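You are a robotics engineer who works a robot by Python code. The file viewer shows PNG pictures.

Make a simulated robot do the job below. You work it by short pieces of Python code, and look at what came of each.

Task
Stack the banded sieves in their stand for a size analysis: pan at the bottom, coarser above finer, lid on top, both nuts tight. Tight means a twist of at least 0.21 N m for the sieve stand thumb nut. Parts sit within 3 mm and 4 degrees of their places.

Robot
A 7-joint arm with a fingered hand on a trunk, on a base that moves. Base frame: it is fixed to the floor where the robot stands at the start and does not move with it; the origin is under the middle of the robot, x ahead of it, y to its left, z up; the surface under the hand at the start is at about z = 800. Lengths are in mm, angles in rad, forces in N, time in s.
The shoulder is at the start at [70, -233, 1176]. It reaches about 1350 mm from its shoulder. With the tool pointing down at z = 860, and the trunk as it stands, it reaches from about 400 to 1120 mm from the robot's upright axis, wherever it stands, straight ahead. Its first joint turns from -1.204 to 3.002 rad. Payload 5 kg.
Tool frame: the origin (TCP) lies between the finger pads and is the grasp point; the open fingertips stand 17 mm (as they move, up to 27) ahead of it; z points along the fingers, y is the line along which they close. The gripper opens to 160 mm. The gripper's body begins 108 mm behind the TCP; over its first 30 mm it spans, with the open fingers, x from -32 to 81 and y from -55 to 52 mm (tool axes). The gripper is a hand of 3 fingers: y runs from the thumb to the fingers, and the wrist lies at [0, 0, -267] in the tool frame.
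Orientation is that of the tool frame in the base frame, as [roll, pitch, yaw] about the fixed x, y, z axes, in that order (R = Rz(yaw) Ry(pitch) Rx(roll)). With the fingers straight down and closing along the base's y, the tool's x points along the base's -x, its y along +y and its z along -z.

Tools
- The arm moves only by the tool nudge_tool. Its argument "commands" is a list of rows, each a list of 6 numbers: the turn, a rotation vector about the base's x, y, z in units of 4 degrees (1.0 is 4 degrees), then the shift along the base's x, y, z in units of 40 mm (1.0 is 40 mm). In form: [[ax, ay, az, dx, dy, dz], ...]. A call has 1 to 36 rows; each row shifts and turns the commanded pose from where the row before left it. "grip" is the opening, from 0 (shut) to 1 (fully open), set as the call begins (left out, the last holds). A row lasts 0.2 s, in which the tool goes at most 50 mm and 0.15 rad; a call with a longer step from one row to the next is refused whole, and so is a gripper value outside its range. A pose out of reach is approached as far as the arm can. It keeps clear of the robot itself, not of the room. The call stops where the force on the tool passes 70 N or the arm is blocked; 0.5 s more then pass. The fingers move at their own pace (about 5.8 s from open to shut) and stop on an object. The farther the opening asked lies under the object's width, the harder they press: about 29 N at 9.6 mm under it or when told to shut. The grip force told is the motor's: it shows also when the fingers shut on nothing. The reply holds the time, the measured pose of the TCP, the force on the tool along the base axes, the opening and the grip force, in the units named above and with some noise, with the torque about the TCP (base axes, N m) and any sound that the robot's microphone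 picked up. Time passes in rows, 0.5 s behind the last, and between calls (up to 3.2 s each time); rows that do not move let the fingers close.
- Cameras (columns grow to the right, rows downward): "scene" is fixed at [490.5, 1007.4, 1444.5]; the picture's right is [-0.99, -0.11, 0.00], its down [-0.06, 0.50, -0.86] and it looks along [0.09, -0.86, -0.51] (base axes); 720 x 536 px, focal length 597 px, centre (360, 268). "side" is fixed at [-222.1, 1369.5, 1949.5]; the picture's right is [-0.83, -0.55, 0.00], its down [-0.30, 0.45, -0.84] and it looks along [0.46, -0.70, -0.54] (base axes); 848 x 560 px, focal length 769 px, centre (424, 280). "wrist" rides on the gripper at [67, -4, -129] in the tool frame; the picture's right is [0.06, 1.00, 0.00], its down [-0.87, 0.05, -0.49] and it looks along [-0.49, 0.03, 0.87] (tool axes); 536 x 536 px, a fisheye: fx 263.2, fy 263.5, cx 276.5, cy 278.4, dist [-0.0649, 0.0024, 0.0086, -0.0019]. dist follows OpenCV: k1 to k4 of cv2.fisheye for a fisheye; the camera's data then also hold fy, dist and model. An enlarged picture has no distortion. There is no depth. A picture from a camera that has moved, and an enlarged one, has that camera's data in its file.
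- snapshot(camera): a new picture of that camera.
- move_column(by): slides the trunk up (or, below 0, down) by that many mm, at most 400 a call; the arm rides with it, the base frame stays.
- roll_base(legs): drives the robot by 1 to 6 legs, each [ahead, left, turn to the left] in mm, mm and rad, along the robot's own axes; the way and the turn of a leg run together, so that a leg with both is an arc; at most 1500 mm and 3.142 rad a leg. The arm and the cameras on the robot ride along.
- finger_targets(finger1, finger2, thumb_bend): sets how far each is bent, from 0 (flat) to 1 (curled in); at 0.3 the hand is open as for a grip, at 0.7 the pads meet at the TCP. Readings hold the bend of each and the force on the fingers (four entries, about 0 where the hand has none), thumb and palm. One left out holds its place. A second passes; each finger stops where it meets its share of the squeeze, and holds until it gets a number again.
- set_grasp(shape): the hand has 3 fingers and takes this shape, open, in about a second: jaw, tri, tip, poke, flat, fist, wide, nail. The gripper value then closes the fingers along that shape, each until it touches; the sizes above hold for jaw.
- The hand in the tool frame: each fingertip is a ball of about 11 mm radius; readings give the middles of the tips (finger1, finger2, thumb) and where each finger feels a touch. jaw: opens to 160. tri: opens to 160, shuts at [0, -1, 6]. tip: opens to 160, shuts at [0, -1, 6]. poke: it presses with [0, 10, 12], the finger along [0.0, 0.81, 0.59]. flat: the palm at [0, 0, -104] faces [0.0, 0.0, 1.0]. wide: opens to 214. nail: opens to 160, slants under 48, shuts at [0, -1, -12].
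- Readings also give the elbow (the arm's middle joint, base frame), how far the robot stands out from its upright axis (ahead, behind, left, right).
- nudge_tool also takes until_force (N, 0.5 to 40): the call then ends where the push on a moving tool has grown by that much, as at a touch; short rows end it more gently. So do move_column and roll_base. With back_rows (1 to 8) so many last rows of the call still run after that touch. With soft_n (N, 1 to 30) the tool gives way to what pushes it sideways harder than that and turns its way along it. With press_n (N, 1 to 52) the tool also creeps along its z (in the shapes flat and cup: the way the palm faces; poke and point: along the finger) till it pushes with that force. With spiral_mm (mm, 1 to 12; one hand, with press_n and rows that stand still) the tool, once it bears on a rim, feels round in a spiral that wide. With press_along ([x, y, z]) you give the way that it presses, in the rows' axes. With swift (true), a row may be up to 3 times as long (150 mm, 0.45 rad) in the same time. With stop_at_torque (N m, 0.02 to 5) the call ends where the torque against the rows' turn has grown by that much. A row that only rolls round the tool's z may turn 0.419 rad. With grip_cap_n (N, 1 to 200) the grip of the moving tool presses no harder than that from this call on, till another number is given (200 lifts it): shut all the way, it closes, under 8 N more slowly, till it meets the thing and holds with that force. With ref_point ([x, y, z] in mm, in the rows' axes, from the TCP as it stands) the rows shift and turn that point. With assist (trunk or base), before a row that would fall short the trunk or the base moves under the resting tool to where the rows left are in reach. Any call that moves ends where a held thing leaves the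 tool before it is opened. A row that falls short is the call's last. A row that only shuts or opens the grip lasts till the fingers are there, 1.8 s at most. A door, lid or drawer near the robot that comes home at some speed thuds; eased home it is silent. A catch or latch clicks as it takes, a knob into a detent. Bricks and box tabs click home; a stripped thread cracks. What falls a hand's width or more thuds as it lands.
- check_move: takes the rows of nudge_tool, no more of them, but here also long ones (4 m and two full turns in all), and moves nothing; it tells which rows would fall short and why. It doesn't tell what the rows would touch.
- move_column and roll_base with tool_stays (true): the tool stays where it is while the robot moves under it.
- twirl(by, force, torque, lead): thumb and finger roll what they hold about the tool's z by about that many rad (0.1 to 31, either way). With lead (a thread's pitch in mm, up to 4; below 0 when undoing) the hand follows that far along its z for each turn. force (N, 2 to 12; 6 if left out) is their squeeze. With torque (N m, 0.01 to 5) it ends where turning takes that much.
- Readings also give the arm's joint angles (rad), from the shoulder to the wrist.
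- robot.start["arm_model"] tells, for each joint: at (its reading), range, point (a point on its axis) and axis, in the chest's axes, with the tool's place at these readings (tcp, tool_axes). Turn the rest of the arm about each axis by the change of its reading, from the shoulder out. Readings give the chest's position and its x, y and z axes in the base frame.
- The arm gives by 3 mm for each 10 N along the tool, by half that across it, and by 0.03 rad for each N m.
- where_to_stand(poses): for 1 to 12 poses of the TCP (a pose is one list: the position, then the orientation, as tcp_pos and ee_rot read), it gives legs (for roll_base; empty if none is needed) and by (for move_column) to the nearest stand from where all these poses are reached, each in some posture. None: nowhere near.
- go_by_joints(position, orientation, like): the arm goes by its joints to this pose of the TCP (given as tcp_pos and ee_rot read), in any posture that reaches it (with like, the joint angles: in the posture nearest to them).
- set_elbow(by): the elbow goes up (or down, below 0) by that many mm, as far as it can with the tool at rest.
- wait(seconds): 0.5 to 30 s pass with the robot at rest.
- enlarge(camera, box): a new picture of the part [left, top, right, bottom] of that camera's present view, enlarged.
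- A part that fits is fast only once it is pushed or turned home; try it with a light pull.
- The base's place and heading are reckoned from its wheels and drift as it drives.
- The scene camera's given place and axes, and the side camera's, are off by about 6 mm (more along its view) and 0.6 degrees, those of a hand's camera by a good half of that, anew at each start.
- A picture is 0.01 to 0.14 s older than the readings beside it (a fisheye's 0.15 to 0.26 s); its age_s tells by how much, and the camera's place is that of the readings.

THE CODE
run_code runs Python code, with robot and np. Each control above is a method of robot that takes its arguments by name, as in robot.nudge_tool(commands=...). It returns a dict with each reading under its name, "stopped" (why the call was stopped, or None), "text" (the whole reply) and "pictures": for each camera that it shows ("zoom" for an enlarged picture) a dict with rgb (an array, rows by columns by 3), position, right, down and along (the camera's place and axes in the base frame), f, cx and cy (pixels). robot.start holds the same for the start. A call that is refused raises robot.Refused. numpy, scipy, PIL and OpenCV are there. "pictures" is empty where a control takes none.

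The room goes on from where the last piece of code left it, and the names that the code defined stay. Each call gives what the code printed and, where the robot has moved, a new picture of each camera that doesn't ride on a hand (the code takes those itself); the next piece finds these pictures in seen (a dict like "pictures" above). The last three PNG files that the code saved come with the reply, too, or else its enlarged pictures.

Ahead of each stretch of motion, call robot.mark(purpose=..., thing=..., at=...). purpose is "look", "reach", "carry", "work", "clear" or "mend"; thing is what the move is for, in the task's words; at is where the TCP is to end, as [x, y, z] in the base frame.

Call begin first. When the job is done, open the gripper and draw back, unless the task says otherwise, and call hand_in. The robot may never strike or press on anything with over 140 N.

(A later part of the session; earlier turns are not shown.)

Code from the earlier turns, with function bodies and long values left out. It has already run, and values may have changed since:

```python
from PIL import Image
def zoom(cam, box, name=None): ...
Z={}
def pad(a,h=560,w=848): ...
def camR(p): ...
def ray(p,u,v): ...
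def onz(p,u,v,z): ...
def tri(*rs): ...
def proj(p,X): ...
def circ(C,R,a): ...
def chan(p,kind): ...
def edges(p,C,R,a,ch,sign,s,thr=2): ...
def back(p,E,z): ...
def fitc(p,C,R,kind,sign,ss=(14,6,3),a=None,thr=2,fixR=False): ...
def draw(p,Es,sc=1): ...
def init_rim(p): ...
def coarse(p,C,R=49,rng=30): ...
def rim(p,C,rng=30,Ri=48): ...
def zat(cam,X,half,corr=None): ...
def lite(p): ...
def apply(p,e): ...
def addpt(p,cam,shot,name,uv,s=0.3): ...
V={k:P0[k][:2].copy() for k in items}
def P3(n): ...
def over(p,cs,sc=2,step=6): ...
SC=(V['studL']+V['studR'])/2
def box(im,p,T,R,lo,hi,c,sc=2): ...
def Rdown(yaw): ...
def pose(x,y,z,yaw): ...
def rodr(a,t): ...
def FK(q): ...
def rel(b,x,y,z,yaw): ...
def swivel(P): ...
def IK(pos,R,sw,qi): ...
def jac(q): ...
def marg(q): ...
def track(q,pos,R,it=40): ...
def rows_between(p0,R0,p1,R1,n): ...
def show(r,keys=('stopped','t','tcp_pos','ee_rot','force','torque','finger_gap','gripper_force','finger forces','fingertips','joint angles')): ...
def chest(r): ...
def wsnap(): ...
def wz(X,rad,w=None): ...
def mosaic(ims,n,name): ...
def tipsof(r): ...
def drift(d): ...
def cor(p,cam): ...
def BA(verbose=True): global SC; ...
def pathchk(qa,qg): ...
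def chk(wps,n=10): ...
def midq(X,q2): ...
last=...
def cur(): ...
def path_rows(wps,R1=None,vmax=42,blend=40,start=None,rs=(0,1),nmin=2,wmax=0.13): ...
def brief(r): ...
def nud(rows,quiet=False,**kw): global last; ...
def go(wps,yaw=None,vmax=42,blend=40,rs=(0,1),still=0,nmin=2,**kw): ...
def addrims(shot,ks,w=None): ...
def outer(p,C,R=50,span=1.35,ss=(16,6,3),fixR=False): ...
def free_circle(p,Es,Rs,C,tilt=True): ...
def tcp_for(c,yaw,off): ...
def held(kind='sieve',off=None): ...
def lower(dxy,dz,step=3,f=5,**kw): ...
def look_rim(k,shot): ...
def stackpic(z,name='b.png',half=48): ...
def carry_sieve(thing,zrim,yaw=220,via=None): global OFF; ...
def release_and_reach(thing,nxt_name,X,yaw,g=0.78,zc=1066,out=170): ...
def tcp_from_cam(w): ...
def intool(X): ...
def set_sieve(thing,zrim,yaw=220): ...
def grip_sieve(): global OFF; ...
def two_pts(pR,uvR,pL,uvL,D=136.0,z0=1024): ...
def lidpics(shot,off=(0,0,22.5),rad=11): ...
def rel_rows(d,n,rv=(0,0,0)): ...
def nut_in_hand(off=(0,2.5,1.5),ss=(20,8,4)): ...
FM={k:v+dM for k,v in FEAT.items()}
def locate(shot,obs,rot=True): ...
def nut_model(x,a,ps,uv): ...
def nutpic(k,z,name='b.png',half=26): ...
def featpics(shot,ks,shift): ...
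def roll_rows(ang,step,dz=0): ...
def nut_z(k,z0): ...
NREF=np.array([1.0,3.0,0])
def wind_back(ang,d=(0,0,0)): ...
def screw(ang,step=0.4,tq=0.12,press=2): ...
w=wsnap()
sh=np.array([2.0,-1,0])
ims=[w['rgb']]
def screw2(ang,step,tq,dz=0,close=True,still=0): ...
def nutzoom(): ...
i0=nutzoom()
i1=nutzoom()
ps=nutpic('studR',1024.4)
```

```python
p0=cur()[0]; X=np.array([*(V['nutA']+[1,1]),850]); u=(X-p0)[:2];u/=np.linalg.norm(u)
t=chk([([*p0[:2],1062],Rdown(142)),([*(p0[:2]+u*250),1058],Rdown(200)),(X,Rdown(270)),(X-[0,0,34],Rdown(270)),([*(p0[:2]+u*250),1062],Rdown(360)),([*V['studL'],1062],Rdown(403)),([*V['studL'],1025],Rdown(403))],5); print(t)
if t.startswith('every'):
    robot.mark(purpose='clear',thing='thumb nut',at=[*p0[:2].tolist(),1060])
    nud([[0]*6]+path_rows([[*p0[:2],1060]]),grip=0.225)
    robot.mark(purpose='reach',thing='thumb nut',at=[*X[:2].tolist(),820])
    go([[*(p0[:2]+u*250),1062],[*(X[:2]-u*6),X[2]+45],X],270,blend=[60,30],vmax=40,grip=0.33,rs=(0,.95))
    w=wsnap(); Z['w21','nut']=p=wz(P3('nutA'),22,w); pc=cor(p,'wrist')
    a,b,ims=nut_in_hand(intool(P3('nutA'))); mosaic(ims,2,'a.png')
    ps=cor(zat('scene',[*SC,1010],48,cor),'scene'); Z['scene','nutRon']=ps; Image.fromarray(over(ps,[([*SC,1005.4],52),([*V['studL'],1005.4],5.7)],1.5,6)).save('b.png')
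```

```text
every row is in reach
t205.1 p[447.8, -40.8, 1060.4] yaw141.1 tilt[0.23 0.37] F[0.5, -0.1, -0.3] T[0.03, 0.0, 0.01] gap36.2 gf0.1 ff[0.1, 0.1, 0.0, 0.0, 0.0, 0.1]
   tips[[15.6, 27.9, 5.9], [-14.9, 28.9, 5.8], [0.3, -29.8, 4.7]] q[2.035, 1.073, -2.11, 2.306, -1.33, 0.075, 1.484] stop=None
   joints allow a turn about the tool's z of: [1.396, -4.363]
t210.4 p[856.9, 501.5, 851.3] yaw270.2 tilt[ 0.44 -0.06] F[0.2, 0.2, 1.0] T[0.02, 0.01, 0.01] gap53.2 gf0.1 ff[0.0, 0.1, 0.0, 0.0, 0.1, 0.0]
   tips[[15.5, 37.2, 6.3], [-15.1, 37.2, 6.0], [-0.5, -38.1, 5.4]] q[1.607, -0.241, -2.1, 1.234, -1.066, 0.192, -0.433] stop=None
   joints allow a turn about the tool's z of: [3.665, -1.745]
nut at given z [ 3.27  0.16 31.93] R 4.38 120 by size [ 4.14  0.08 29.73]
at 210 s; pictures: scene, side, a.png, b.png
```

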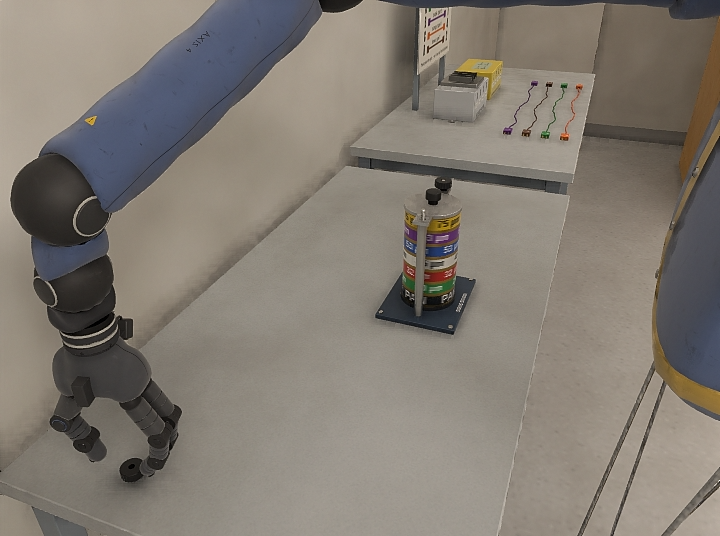

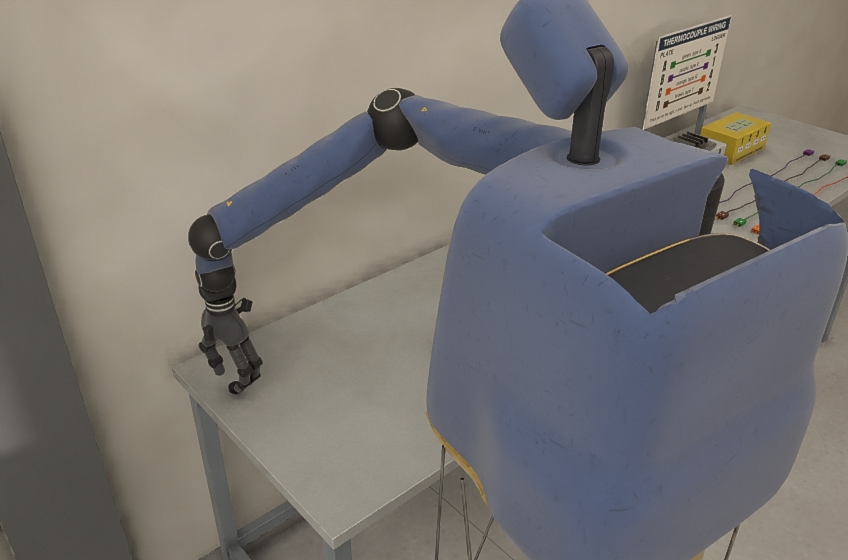

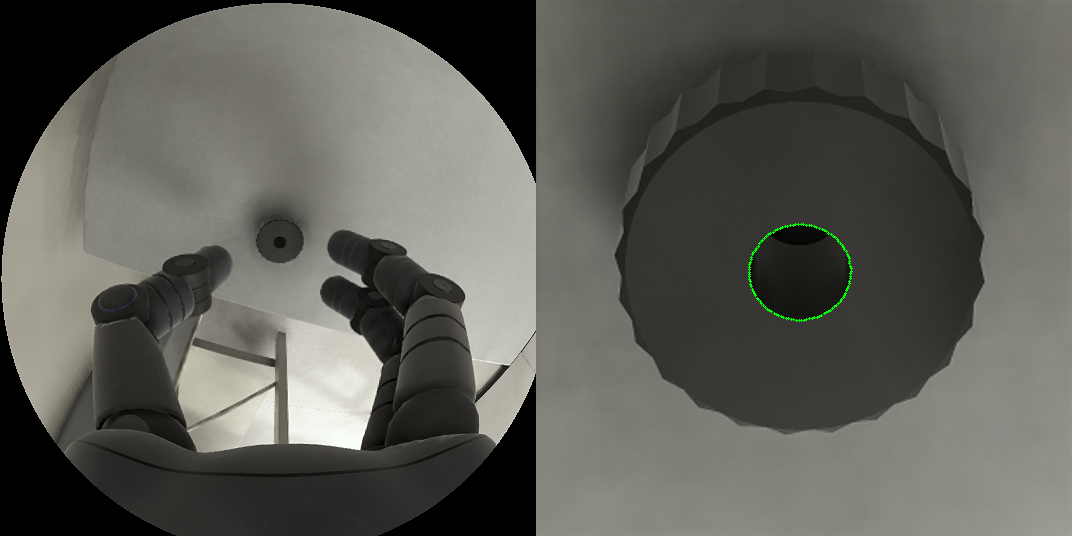

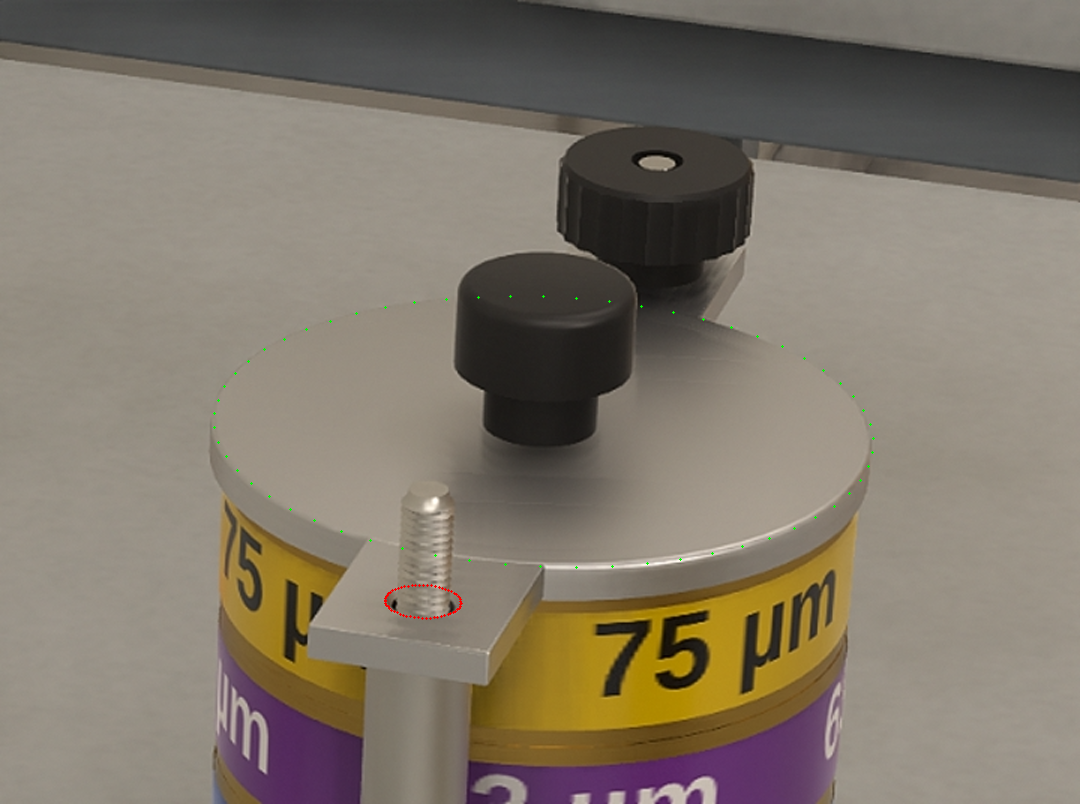

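```python
d=cur()[1].apply([3.4,-2.6,30.6]); rv=np.degrees((Rdown(270)*cur()[1].inv()).as_rotvec())*0.6
nud(rel_rows(d,8,rv),until_force=3)
nud([[0]*6],grip=0.07)
a,b,ims=nut_in_hand((0,2.7,-1)); mosaic(ims,2,'c.png')
assert 20<last['finger_gap']<28 and min(last['finger forces'][:2])>3 and b[2]<3
OFFN=(a+b)/2
T=tcp_for([*(V['studL']+[0,0.2]),1024.5+19+4],403,OFFN); p0=cur()[0]; u=(p0-T)[:2];u/=np.linalg.norm(u)
robot.mark(purpose='carry',thing='thumb nut',at=[*T[:2].tolist(),1030])
go([p0+[0,0,50],[*(T[:2]+u*130),1062],[*T[:2],1064],T],403,blend=[30,55,9],vmax=38,rs=(0.05,.92))
a,b,ims=nut_in_hand(OFFN)
FM['sR2']=P3('studR')
ims+=featpics('w22',['L1','L2','sR2','b4'],np.array([2.3,-1.2,0])); mosaic(ims,3,'a.png')
ps=cor(zat('scene',[*V['studL'],1030],26,cor),'scene'); Image.fromarray(over(ps,[([*V['studL'],1047],4.3),([*V['studL'],1028],8.7)],2,15)).save('b.png')
```

```text
t212.5 p[858.1, 496.2, 819.0] yaw270.1 tilt[-0.15 -0.  ] F[0.2, -0.3, 0.5] T[0.01, 0.03, 0.0] gap53.2 gf0.1 ff[0.0, 0.0, 0.0, 0.1, 0.0, 0.0]
   tips[[15.5, 37.2, 6.3], [-15.1, 37.2, 6.0], [-0.5, -38.1, 5.4]] q[1.564, -0.255, -2.126, 1.183, -1.051, 0.192, -0.463] stop=None
   joints allow a turn about the tool's z of: [3.665, -1.571]
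t213.7 p[858.2, 496.2, 819.0] yaw270.1 tilt[-0.15 -0.  ] F[-0.1, 0.4, -0.9] T[0.0, 0.01, 0.01] gap24.9 gf12.4 ff[5.2, 4.6, 0.0, 0.0, 9.8, 0.0]
   tips[[14.7, 22.0, 5.9], [-15.7, 21.1, 6.0], [0.5, -21.9, 4.2]] q[1.564, -0.255, -2.126, 1.183, -1.051, 0.192, -0.463] stop=None
   mean force: [-0.21, -0.05, -0.09]
   touch: [[8.2, 15.8, 6.1], [-9.4, 14.6, 6.3], [0.9, -12.6, 4.0]]
   joints allow a turn about the tool's z of: [3.665, -1.571]
nut at given z [-1.56  3.15 -1.  ] R 4.435 120 by size [ 0.22  2.91 -4.34]
t219.4 p[485.3, 96.1, 1045.5] yaw43.1 tilt[-0.15 -0.01] F[0.2, -0.2, 0.0] T[-0.01, -0.02, 0.0] gap23.4 gf12.9 ff[5.9, 4.8, 0.0, 0.0, 10.2, 0.1]
   tips[[14.7, 22.0, 5.9], [-15.7, 21.1, 6.0], [0.5, -21.9, 4.2]] q[2.035, 0.745, -2.162, 2.375, -1.155, 0.049, -2.733] stop=None
   touch: [[8.8, 16.6, 6.1], [-8.3, 14.6, 6.1], [0.8, -12.3, 5.0]]
   joints allow a turn about the tool's z of: [5.76, -0.175]
nut at given z [-0.21  2.34 -2.67] R 4.328 120 by size [-0.08  2.32 -2.9 ]
L1 [266.48 270.44]
L2 [267.53 271.24]
sR2 [264.09 267.97]
b4 [269.37 267.63]
at 219 s; pictures: scene, side, c.png, a.png, b.png
```

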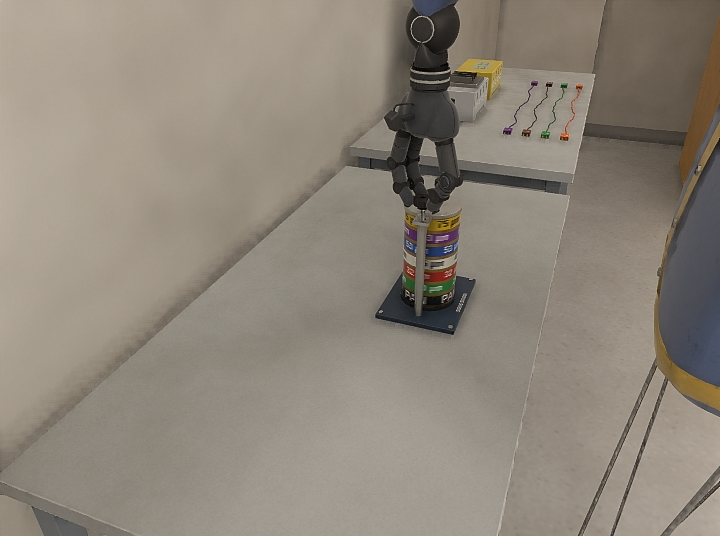

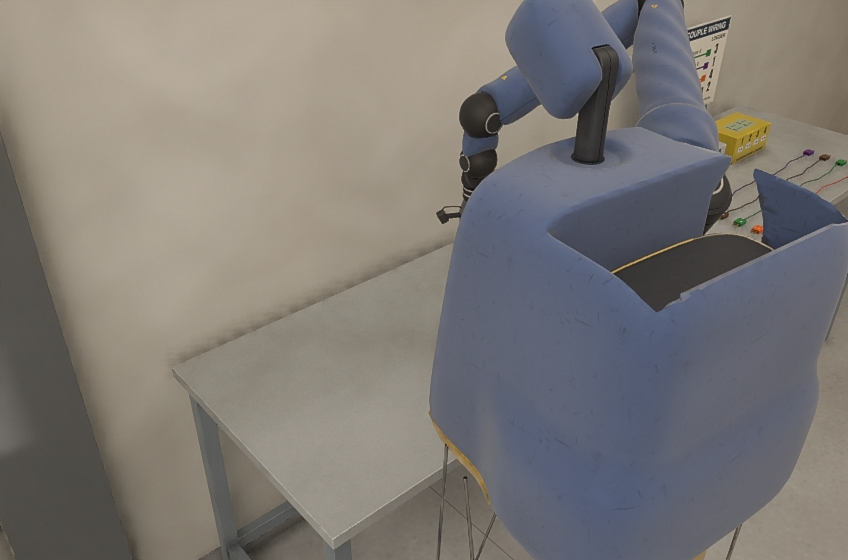

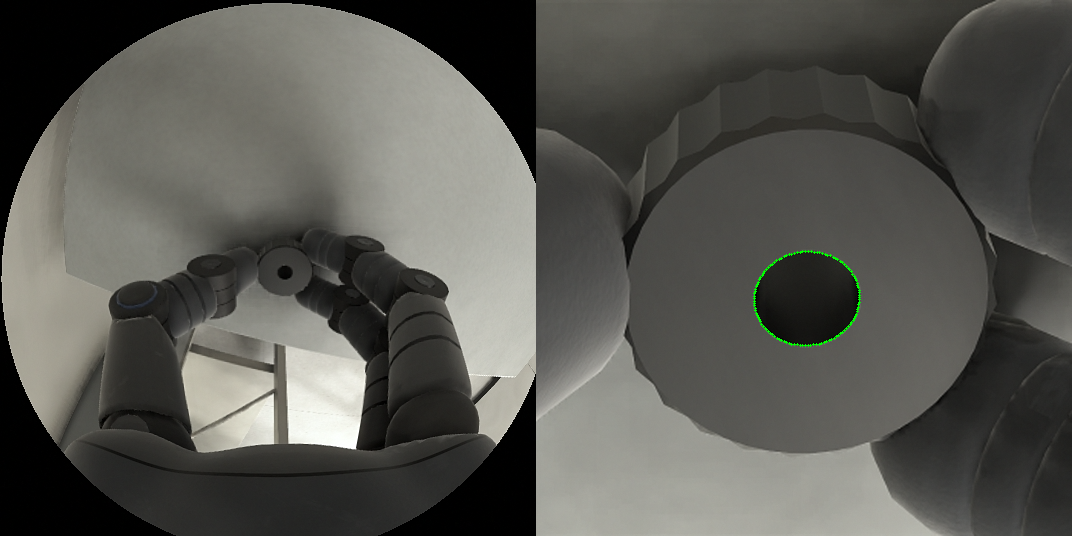

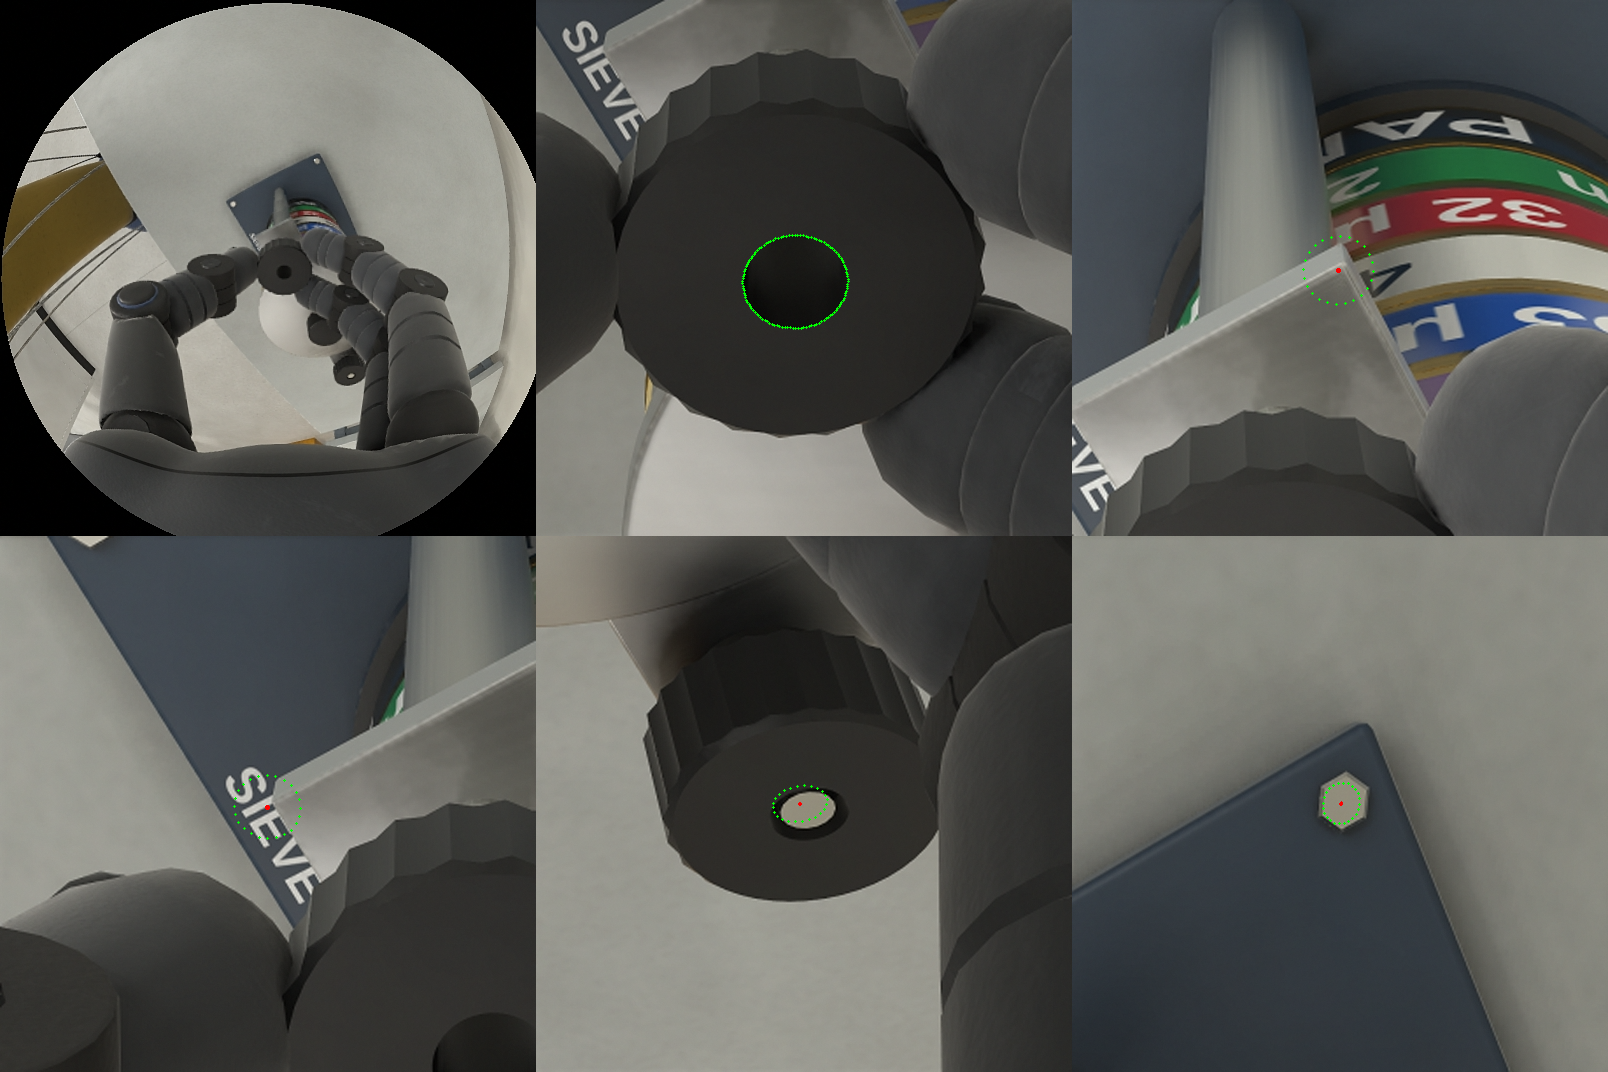

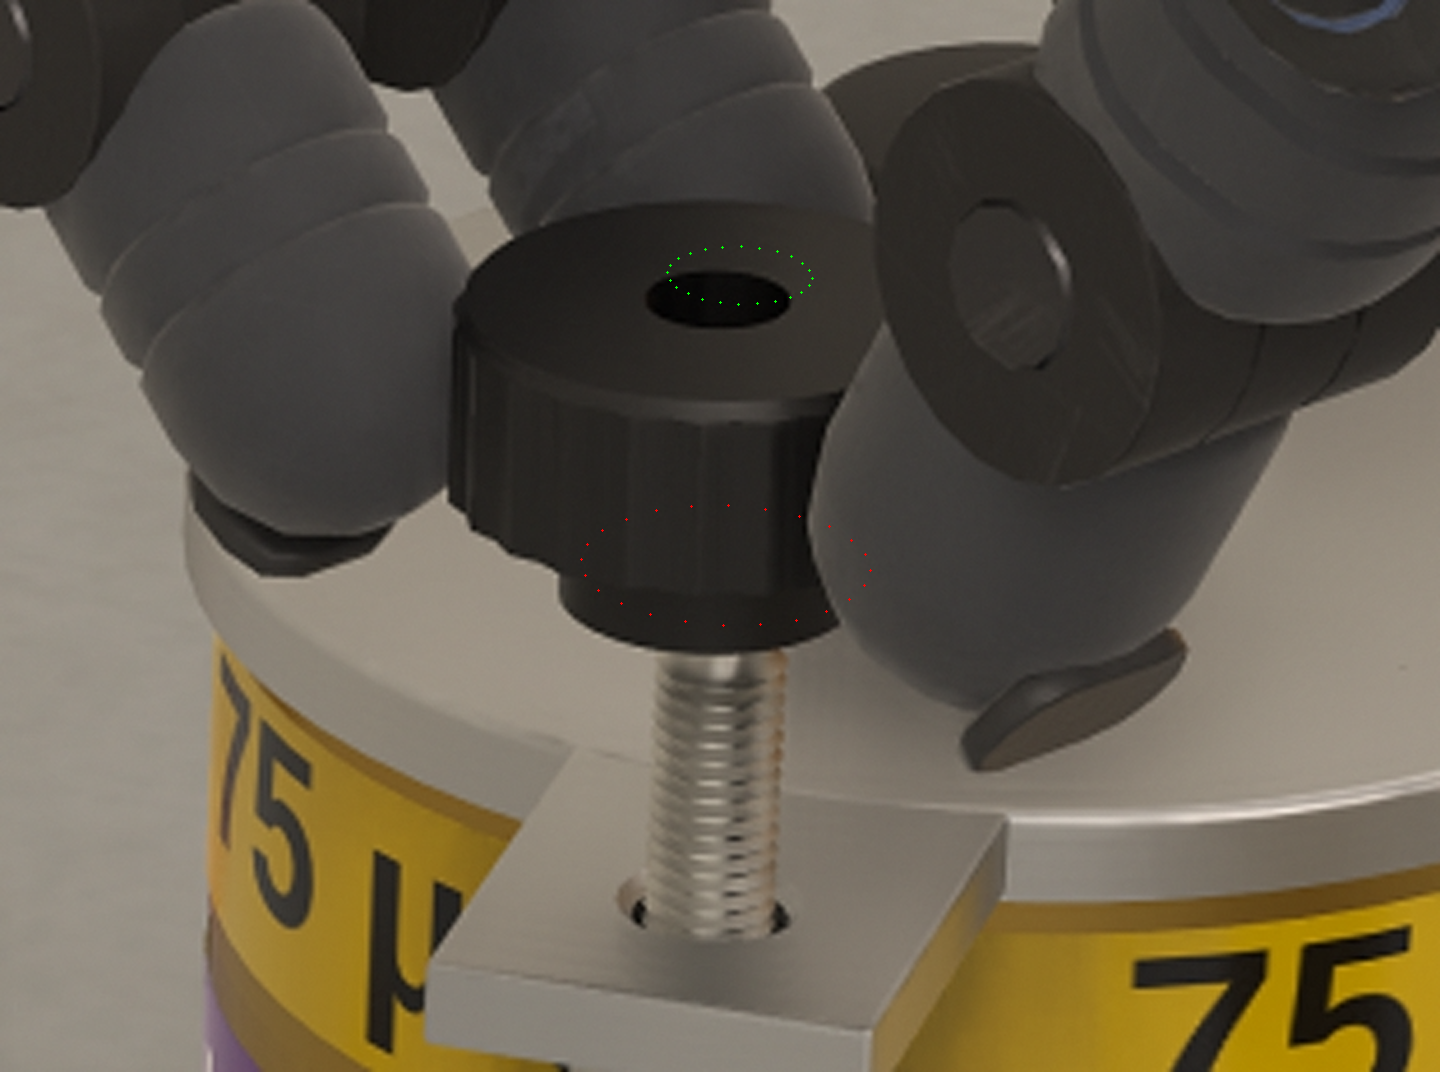

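```python
for k,uv in (('L1',(310/1.5,625/1.5)),('L2',(488/1.5,653/1.5))): print(k,onz(Z['scene','nutRon'],*uv,FM[k][2])-FM[k])
for k in ('L1','L2'): FM[k]=FM[k]+[0.4,-0.05,0]
x=locate('w22',{'L1':(1341-1072,261),'L2':(272,801-536),'sR2':(808-536,810-536),'b4':(1344-1072,801.5-536)})
N,e=nut_model(x,b,ps,(718/2,299/2)); eN=N-P3('studL'); print(N,e,eN)
```

```text
L1 [0.39 0.41 0.  ]
L2 [0.61 0.36 0.  ]
cam shift [ 1.58 -2.18 -1.05  0.13 -0.05 -0.07] res 0.23937979099667928
by wrist only [ 485.03   93.39 1047.02]
[ 485.22   93.02 1045.58] [0.66, 0.66] [ 0.64 -0.32 21.79]
at 219 s; pictures: none, as the robot has not moved
```

```python
rows=[[0,0,0,-1.0/40,0,0]]+[[0,0,0,0,0,-1.5/40]]*3+[[0,0,0,0,0,-2.5/40]]*6
nud(rows,until_force=3)
ps=nutpic('studL',last['tcp_pos'][2]+0.3)
```

```text
t221.0 p[483.3, 96.1, 1042.7] yaw43.1 tilt[-0.15 -0.01] F[-0.1, -1.8, 1.1] T[-0.02, 0.05, 0.01] gap23.3 gf15.8 ff[6.9, 6.4, 0.0, 0.1, 12.5, 0.0]
   tips[[14.7, 22.0, 5.9], [-15.7, 21.1, 6.0], [0.5, -21.9, 4.2]] q[2.026, 0.747, -2.162, 2.375, -1.155, 0.04, -2.735] stop=stopped in row 6: the force on the tool changed by as much as was asked; the commanded pose now lies on the row's line, as far along as the tool got
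   touch: [[10.0, 15.8, 6.1], [-9.3, 15.2, 5.6], [0.8, -14.2, 3.8]]
   joints allow a turn about the tool's z of: [5.76, -0.175]
   stopped in row 6: the force on the tool changed by as much as was asked; the commanded pose now lies on the row's line, as far along as the tool got
at 221 s; pictures: scene, side, b.png
```

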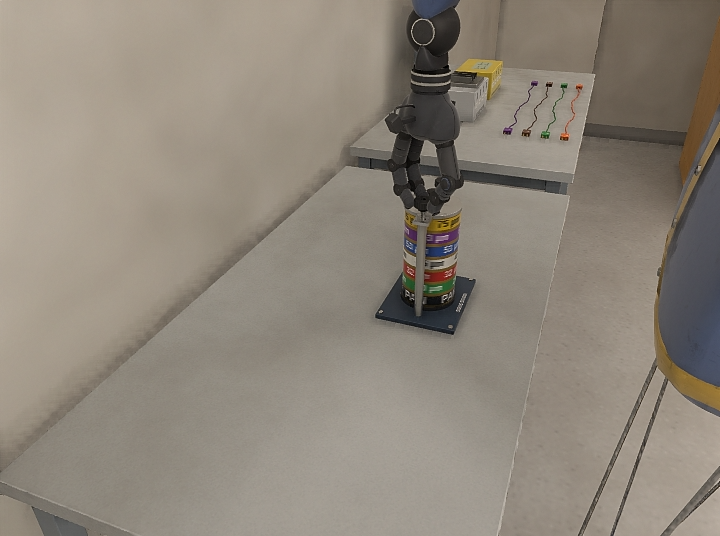

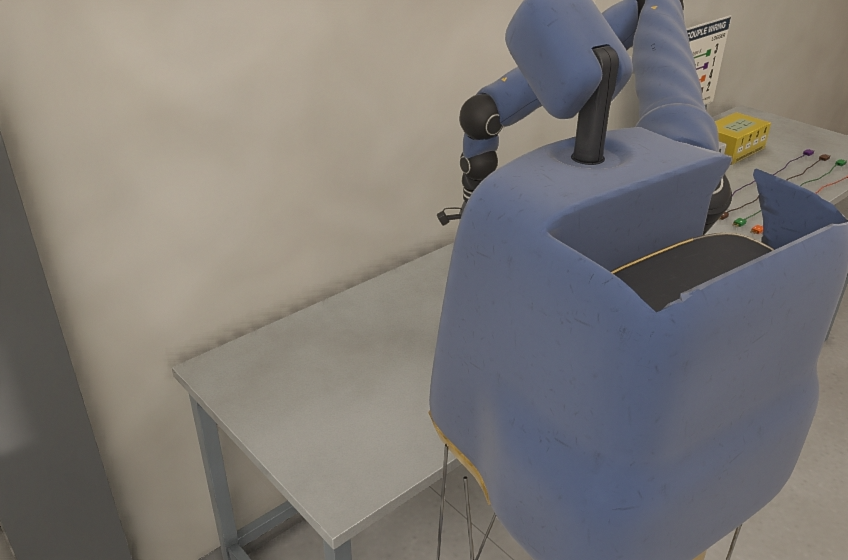

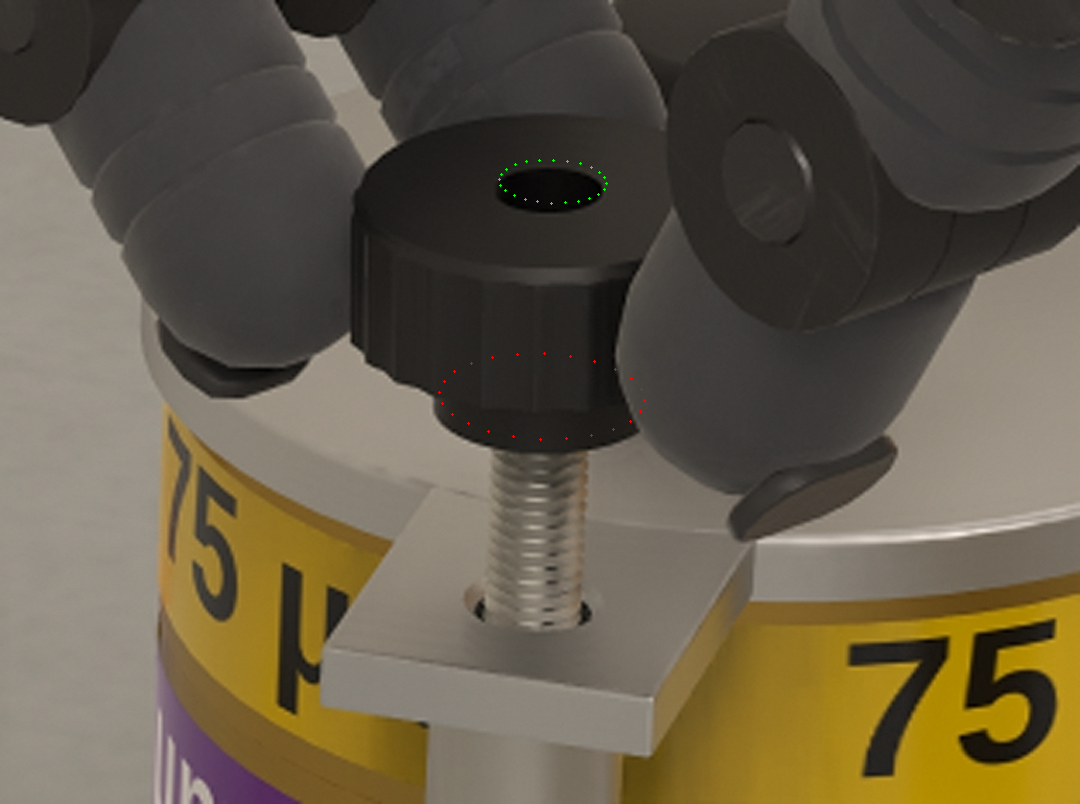

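```python
robot.mark(purpose='work',thing='thumb nut',at=[*cur()[0][:2].tolist(),1026])
NREF=np.array([0.5,2.8,0]); ref=cur()[1].apply(NREF)
nud([[0,0,0,0,-0.5/40,0]]+roll_rows(5.5,0.28),press_n=3,ref_point=ref.tolist(),stop_at_torque=0.18)
zz=nut_z('studL',last['tcp_pos'][2]+1); ps=nutpic('studL',zz); Image.fromarray(nutzoom()).save('a.png')
```

```text
t226.1 p[482.8, 93.2, 1027.5] yaw87.6 tilt[ 0.09 -0.12] F[-3.0, -4.4, 3.3] T[-0.02, -0.04, 0.01] gap22.7 gf17.6 ff[8.2, 7.9, 0.1, 0.0, 16.7, 0.0]
   tips[[15.2, 21.3, 5.8], [-15.3, 20.0, 6.1], [0.5, -21.9, 4.2]] q[1.77, 0.827, -1.862, 2.363, -1.379, -0.012, 2.747] stop=None
   touch: [[8.5, 15.2, 5.7], [-10.2, 14.6, 5.8], [0.0, -12.6, 5.2]]
   joints allow a turn about the tool's z of: [0.175, -5.76]
nut top score,dx,z [  29.96   -0.   1029.2 ]
at 226 s; pictures: scene, side, b.png, a.png
```

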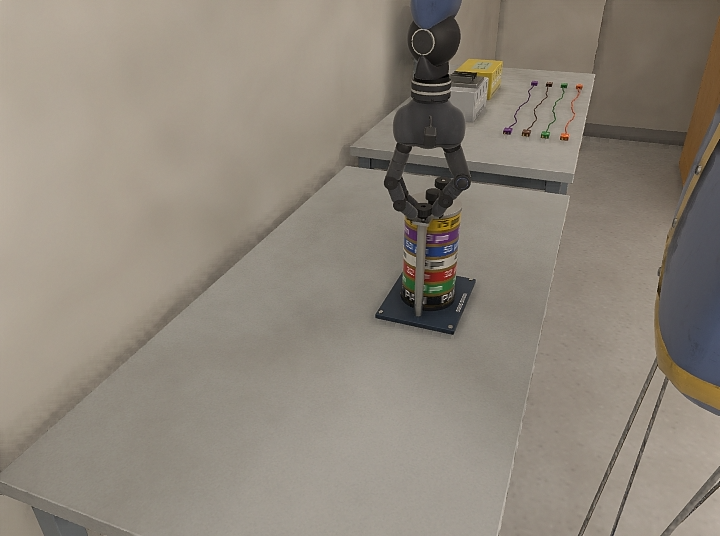

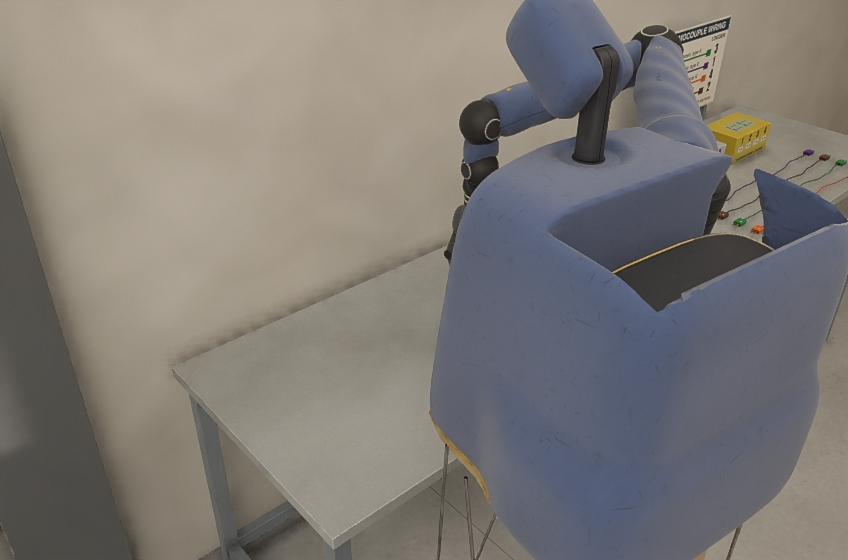

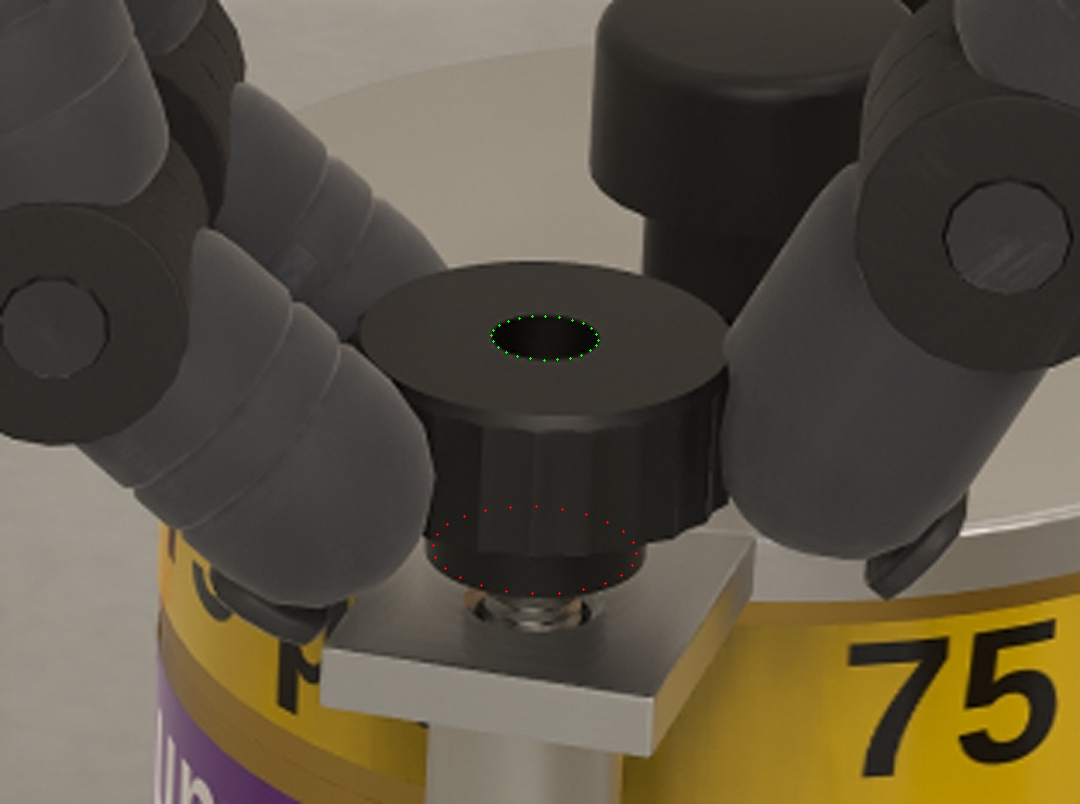

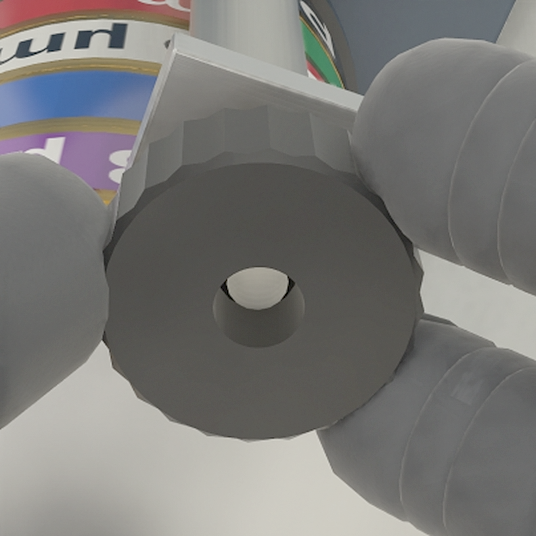

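```python
d=np.array([-0.5,-0.8,1.8])
for i in range(4):
    wind_back(5.5,d)
    if last['stopped']: break
    screw2(5.5,0.4,0.14,-1.05); zz=nut_z('studL',zz-1.1)
    if last['stopped'] or np.linalg.norm(last['force'][:2])>8: break
    d=np.r_[np.clip(np.array(last['force'][:2])*0.1,-.5,.5),np.clip(max(zz,1027.3)-last['tcp_pos'][2],0.3,1.5)]
ps=nutpic('studL',zz)
```

```text
t231.1 p[482.4, 94.4, 1029.3] yaw43.3 tilt[-0.3   0.24] F[-0.3, -0.4, 0.2] T[0.02, -0.03, 0.05] gap36.4 gf0.0 ff[0.1, 0.0, 0.0, 0.1, 0.0, 0.1]
   tips[[14.8, 28.3, 6.2], [-14.7, 29.2, 5.8], [-0.6, -29.8, 5.7]] q[1.895, 0.794, -2.021, 2.365, -1.264, 0.012, -2.756] stop=None
   joints allow a turn about the tool's z of: [5.76, -0.175]
t235.2 p[483.6, 92.4, 1027.9] yaw87.8 tilt[-0.21  0.01] F[-1.6, -1.4, 0.4] T[0.02, 0.04, 0.05] gap23.8 gf17.9 ff[7.3, 7.6, 0.0, 0.0, 16.5, 0.1]
   tips[[15.3, 20.1, 6.3], [-14.9, 20.9, 5.8], [-0.7, -22.3, 3.9]] q[1.819, 0.819, -1.929, 2.361, -1.332, -0.005, 2.744] stop=None
   touch: [[11.5, 13.4, 5.7], [-10.9, 14.5, 5.1], [-0.3, -13.2, 3.7]]
   joints allow a turn about the tool's z of: [0.175, -5.76]
nut top score,dx,z [  29.65   -0.   1028.2 ]
t240.0 p[481.5, 95.8, 1027.2] yaw43.3 tilt[-0.27 -0.05] F[0.3, 0.9, -0.5] T[0.01, -0.01, -0.01] gap36.6 gf0.1 ff[0.0, 0.0, 0.1, 0.0, 0.0, 0.1]
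   tips[[15.7, 28.3, 5.6], [-15.2, 28.5, 6.4], [0.3, -29.7, 4.2]] q[1.948, 0.773, -2.098, 2.368, -1.206, 0.009, -2.749] stop=None
   joints allow a turn about the tool's z of: [5.76, -0.175]
t244.3 p[483.0, 92.0, 1026.3] yaw88.2 tilt[-0.44 -0.04] F[-0.1, -1.6, 0.5] T[0.0, 0.01, 0.01] gap24.7 gf13.1 ff[7.5, 6.5, 0.0, 0.0, 13.9, 0.1]
   tips[[14.5, 21.8, 5.9], [-15.4, 20.3, 6.6], [0.2, -22.0, 3.8]] q[1.869, 0.803, -2.0, 2.361, -1.283, 0.0, 2.74] stop=None
   touch: [[10.0, 16.9, 5.8], [-8.7, 13.4, 5.8], [0.6, -12.5, 4.0]]
   joints allow a turn about the tool's z of: [0.175, -5.76]
nut top score,dx,z [  28.96   -0.15 1027.15]
t248.8 p[481.6, 94.4, 1027.0] yaw43.3 tilt[-0.22  0.15] F[-0.3, -0.2, 0.3] T[-0.02, 0.02, -0.02] gap35.3 gf0.0 ff[0.0, 0.1, 0.1, 0.1, 0.0, 0.0]
   tips[[15.4, 28.0, 5.8], [-14.7, 28.1, 6.3], [0.9, -29.2, 5.3]] q[1.95, 0.773, -2.1, 2.365, -1.204, 0.01, -2.754] stop=None
   joints allow a turn about the tool's z of: [5.76, -0.175]
t253.0 p[482.9, 92.8, 1025.8] yaw88.2 tilt[0.04 0.17] F[1.6, 0.3, 0.3] T[0.01, -0.03, 0.03] gap22.6 gf17.7 ff[8.5, 7.8, 0.0, 0.1, 13.9, 0.0]
   tips[[15.1, 22.9, 6.0], [-15.2, 21.2, 5.5], [-0.1, -22.8, 3.6]] q[1.862, 0.808, -1.99, 2.365, -1.288, -0.005, 2.742] stop=None
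   touch: [[11.5, 15.2, 6.5], [-10.3, 14.2, 5.9], [-0.3, -12.0, 3.9]]
   joints allow a turn about the tool's z of: [0.175, -5.76]
nut top score,dx,z [  17.09   -0.   1026.2 ]
t257.8 p[482.7, 94.7, 1026.7] yaw43.3 tilt[-0.18  0.11] F[-0.1, -0.3, -0.1] T[0.0, 0.02, 0.01] gap35.6 gf0.0 ff[0.1, 0.1, 0.1, 0.1, 0.0, 0.0]
   tips[[14.4, 27.9, 7.2], [-15.4, 28.4, 5.8], [-0.4, -29.9, 5.7]] q[1.95, 0.771, -2.105, 2.365, -1.201, 0.009, -2.752] stop=None
   joints allow a turn about the tool's z of: [5.76, -0.175]
t261.9 p[482.8, 92.5, 1024.7] yaw87.9 tilt[-0.04 -0.23] F[1.7, -1.0, 0.0] T[-0.03, -0.02, 0.0] gap23.4 gf18.0 ff[9.1, 8.2, 0.0, 0.0, 14.0, 0.0]
   tips[[14.1, 22.0, 6.4], [-14.6, 20.5, 5.8], [0.1, -22.3, 4.1]] q[1.868, 0.803, -1.998, 2.367, -1.285, -0.01, 2.749] stop=None
   touch: [[8.7, 15.7, 6.1], [-8.8, 15.1, 5.5], [0.3, -12.6, 4.4]]
   joints allow a turn about the tool's z of: [0.175, -5.76]
nut top score,dx,z [  11.29   -0.3  1024.9 ]
at 262 s; pictures: scene, side, b.png
```

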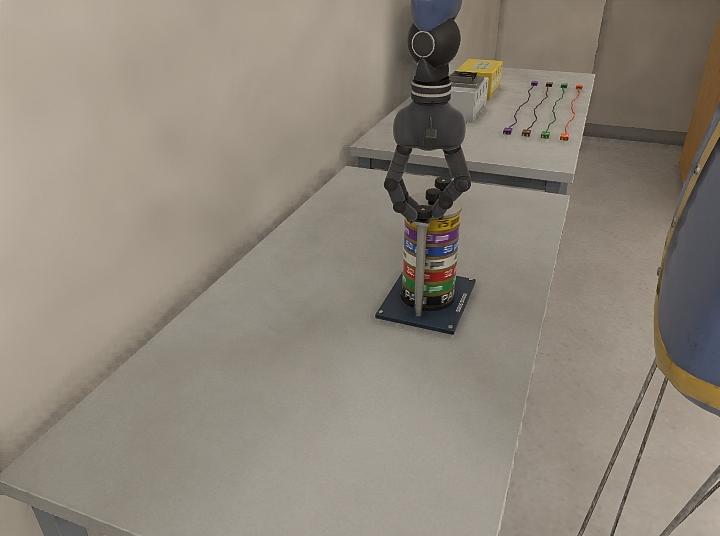

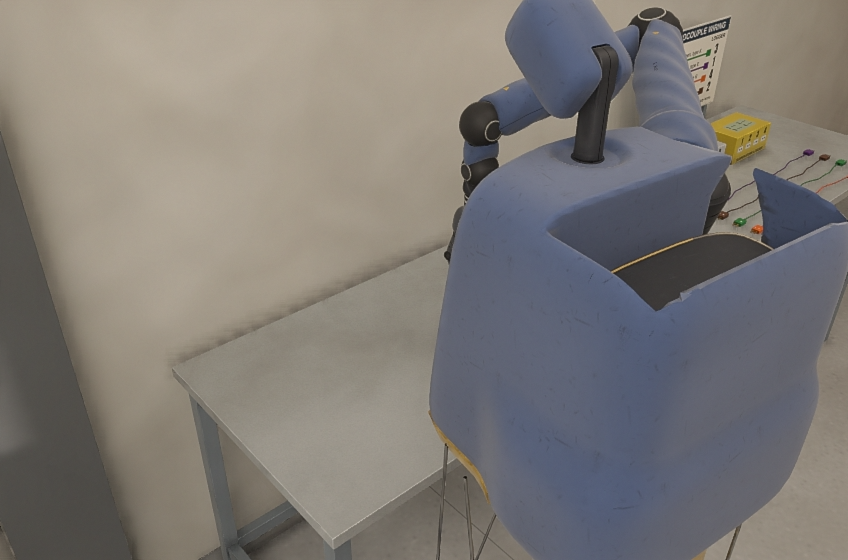

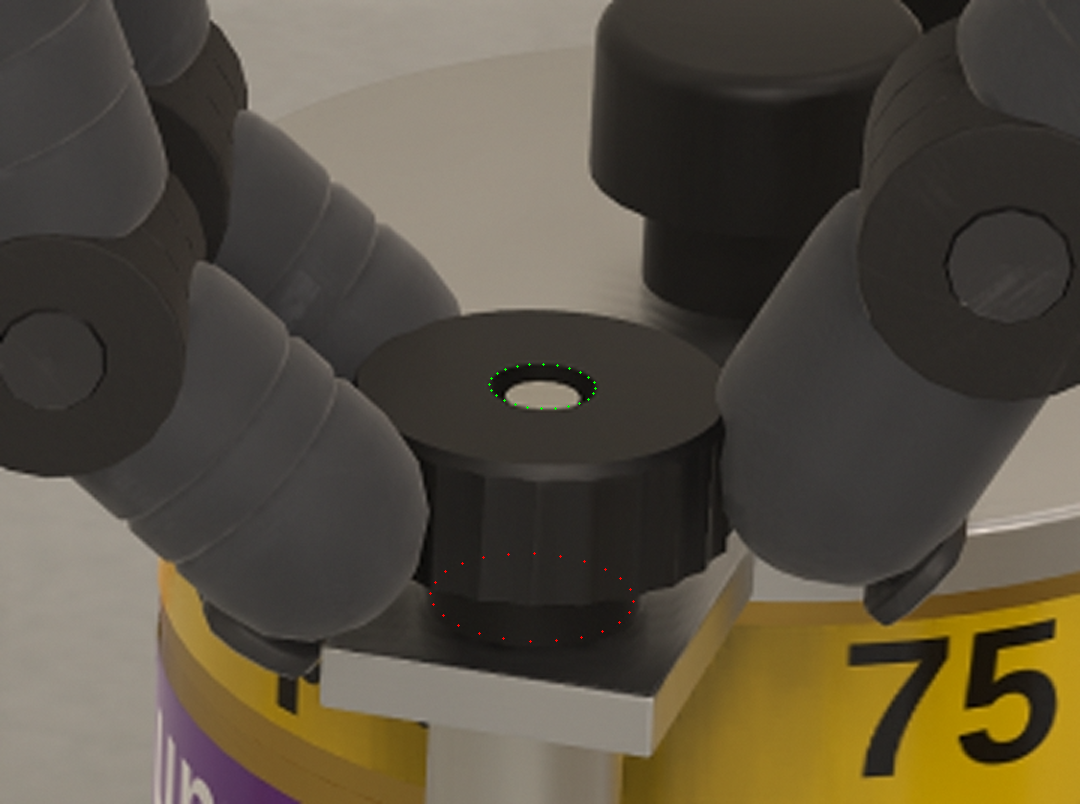

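```python
wind_back(3.7,(0.1,-0.1,1.0))
if not last['stopped']:
    screw2(3.7,0.14,0.16,-0.5)
    if last['stopped'] and 'torque' in last['stopped']:
        i0=nutzoom(); t0=last['torque'][2]
        screw2(min(0.6,2.85-last['joint angles'][6]),0.035,float(max(0.08,0.33-t0)),0,close=False)
        mosaic([i0,nutzoom()],2,'a.png')
ps=nutpic('studL',1024.4)
```

```text
t265.5 p[486.7, 94.5, 1028.5] yaw300.2 tilt[0.26 0.42] F[0.5, -0.8, 0.3] T[-0.02, -0.02, -0.02] gap35.9 gf0.1 ff[0.0, 0.0, 0.0, 0.1, 0.1, 0.0]
   tips[[14.9, 29.5, 5.4], [-15.0, 29.3, 6.2], [0.3, -29.8, 5.8]] q[1.923, 0.784, -2.07, 2.36, -1.22, 0.002, -0.962] stop=None
   joints allow a turn about the tool's z of: [3.84, -1.92]
t271.4 p[482.7, 90.7, 1025.9] yaw134.6 tilt[-0.43  0.06] F[-1.5, -2.9, 1.3] T[-0.01, -0.02, 0.12] gap19.5 gf17.4 ff[10.6, 7.7, 0.1, 0.0, 18.4, 0.0]
   tips[[15.3, 20.9, 5.0], [-14.9, 20.9, 6.0], [0.5, -21.7, 5.0]] q[1.869, 0.805, -2.0, 2.358, -1.283, 0.0, 1.925] stop=stopped in row 23: the torque grew by the amount asked; the commanded pose is now the measured one
   touch: [[8.8, 15.6, 5.4], [-10.9, 14.8, 5.2], [-0.8, -12.8, 4.1]]
   joints allow a turn about the tool's z of: [1.047, -4.887]
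   stopped in row 23: the torque grew by the amount asked; the commanded pose is now the measured one
t276.7 p[482.2, 94.1, 1025.2] yaw114.2 tilt[-0.12  0.32] F[-2.3, 2.9, 0.4] T[-0.01, -0.04, 0.25] gap18.9 gf18.2 ff[11.4, 9.5, 0.1, 0.1, 17.9, 0.1]
   tips[[14.8, 19.9, 5.5], [-15.3, 22.4, 5.7], [-0.7, -21.1, 5.1]] q[1.911, 0.791, -2.058, 2.363, -1.237, 0.002, 2.283] stop=stopped in row 13: the torque grew by the amount asked; the commanded pose is now the measured one
   touch: [[8.7, 15.5, 6.2], [-11.3, 15.2, 6.4], [-0.4, -12.7, 4.0]]
   joints allow a turn about the tool's z of: [0.698, -5.236]
   stopped in row 13: the torque grew by the amount asked; the commanded pose is now the measured one
at 277 s; pictures: scene, side, a.png, b.png
```

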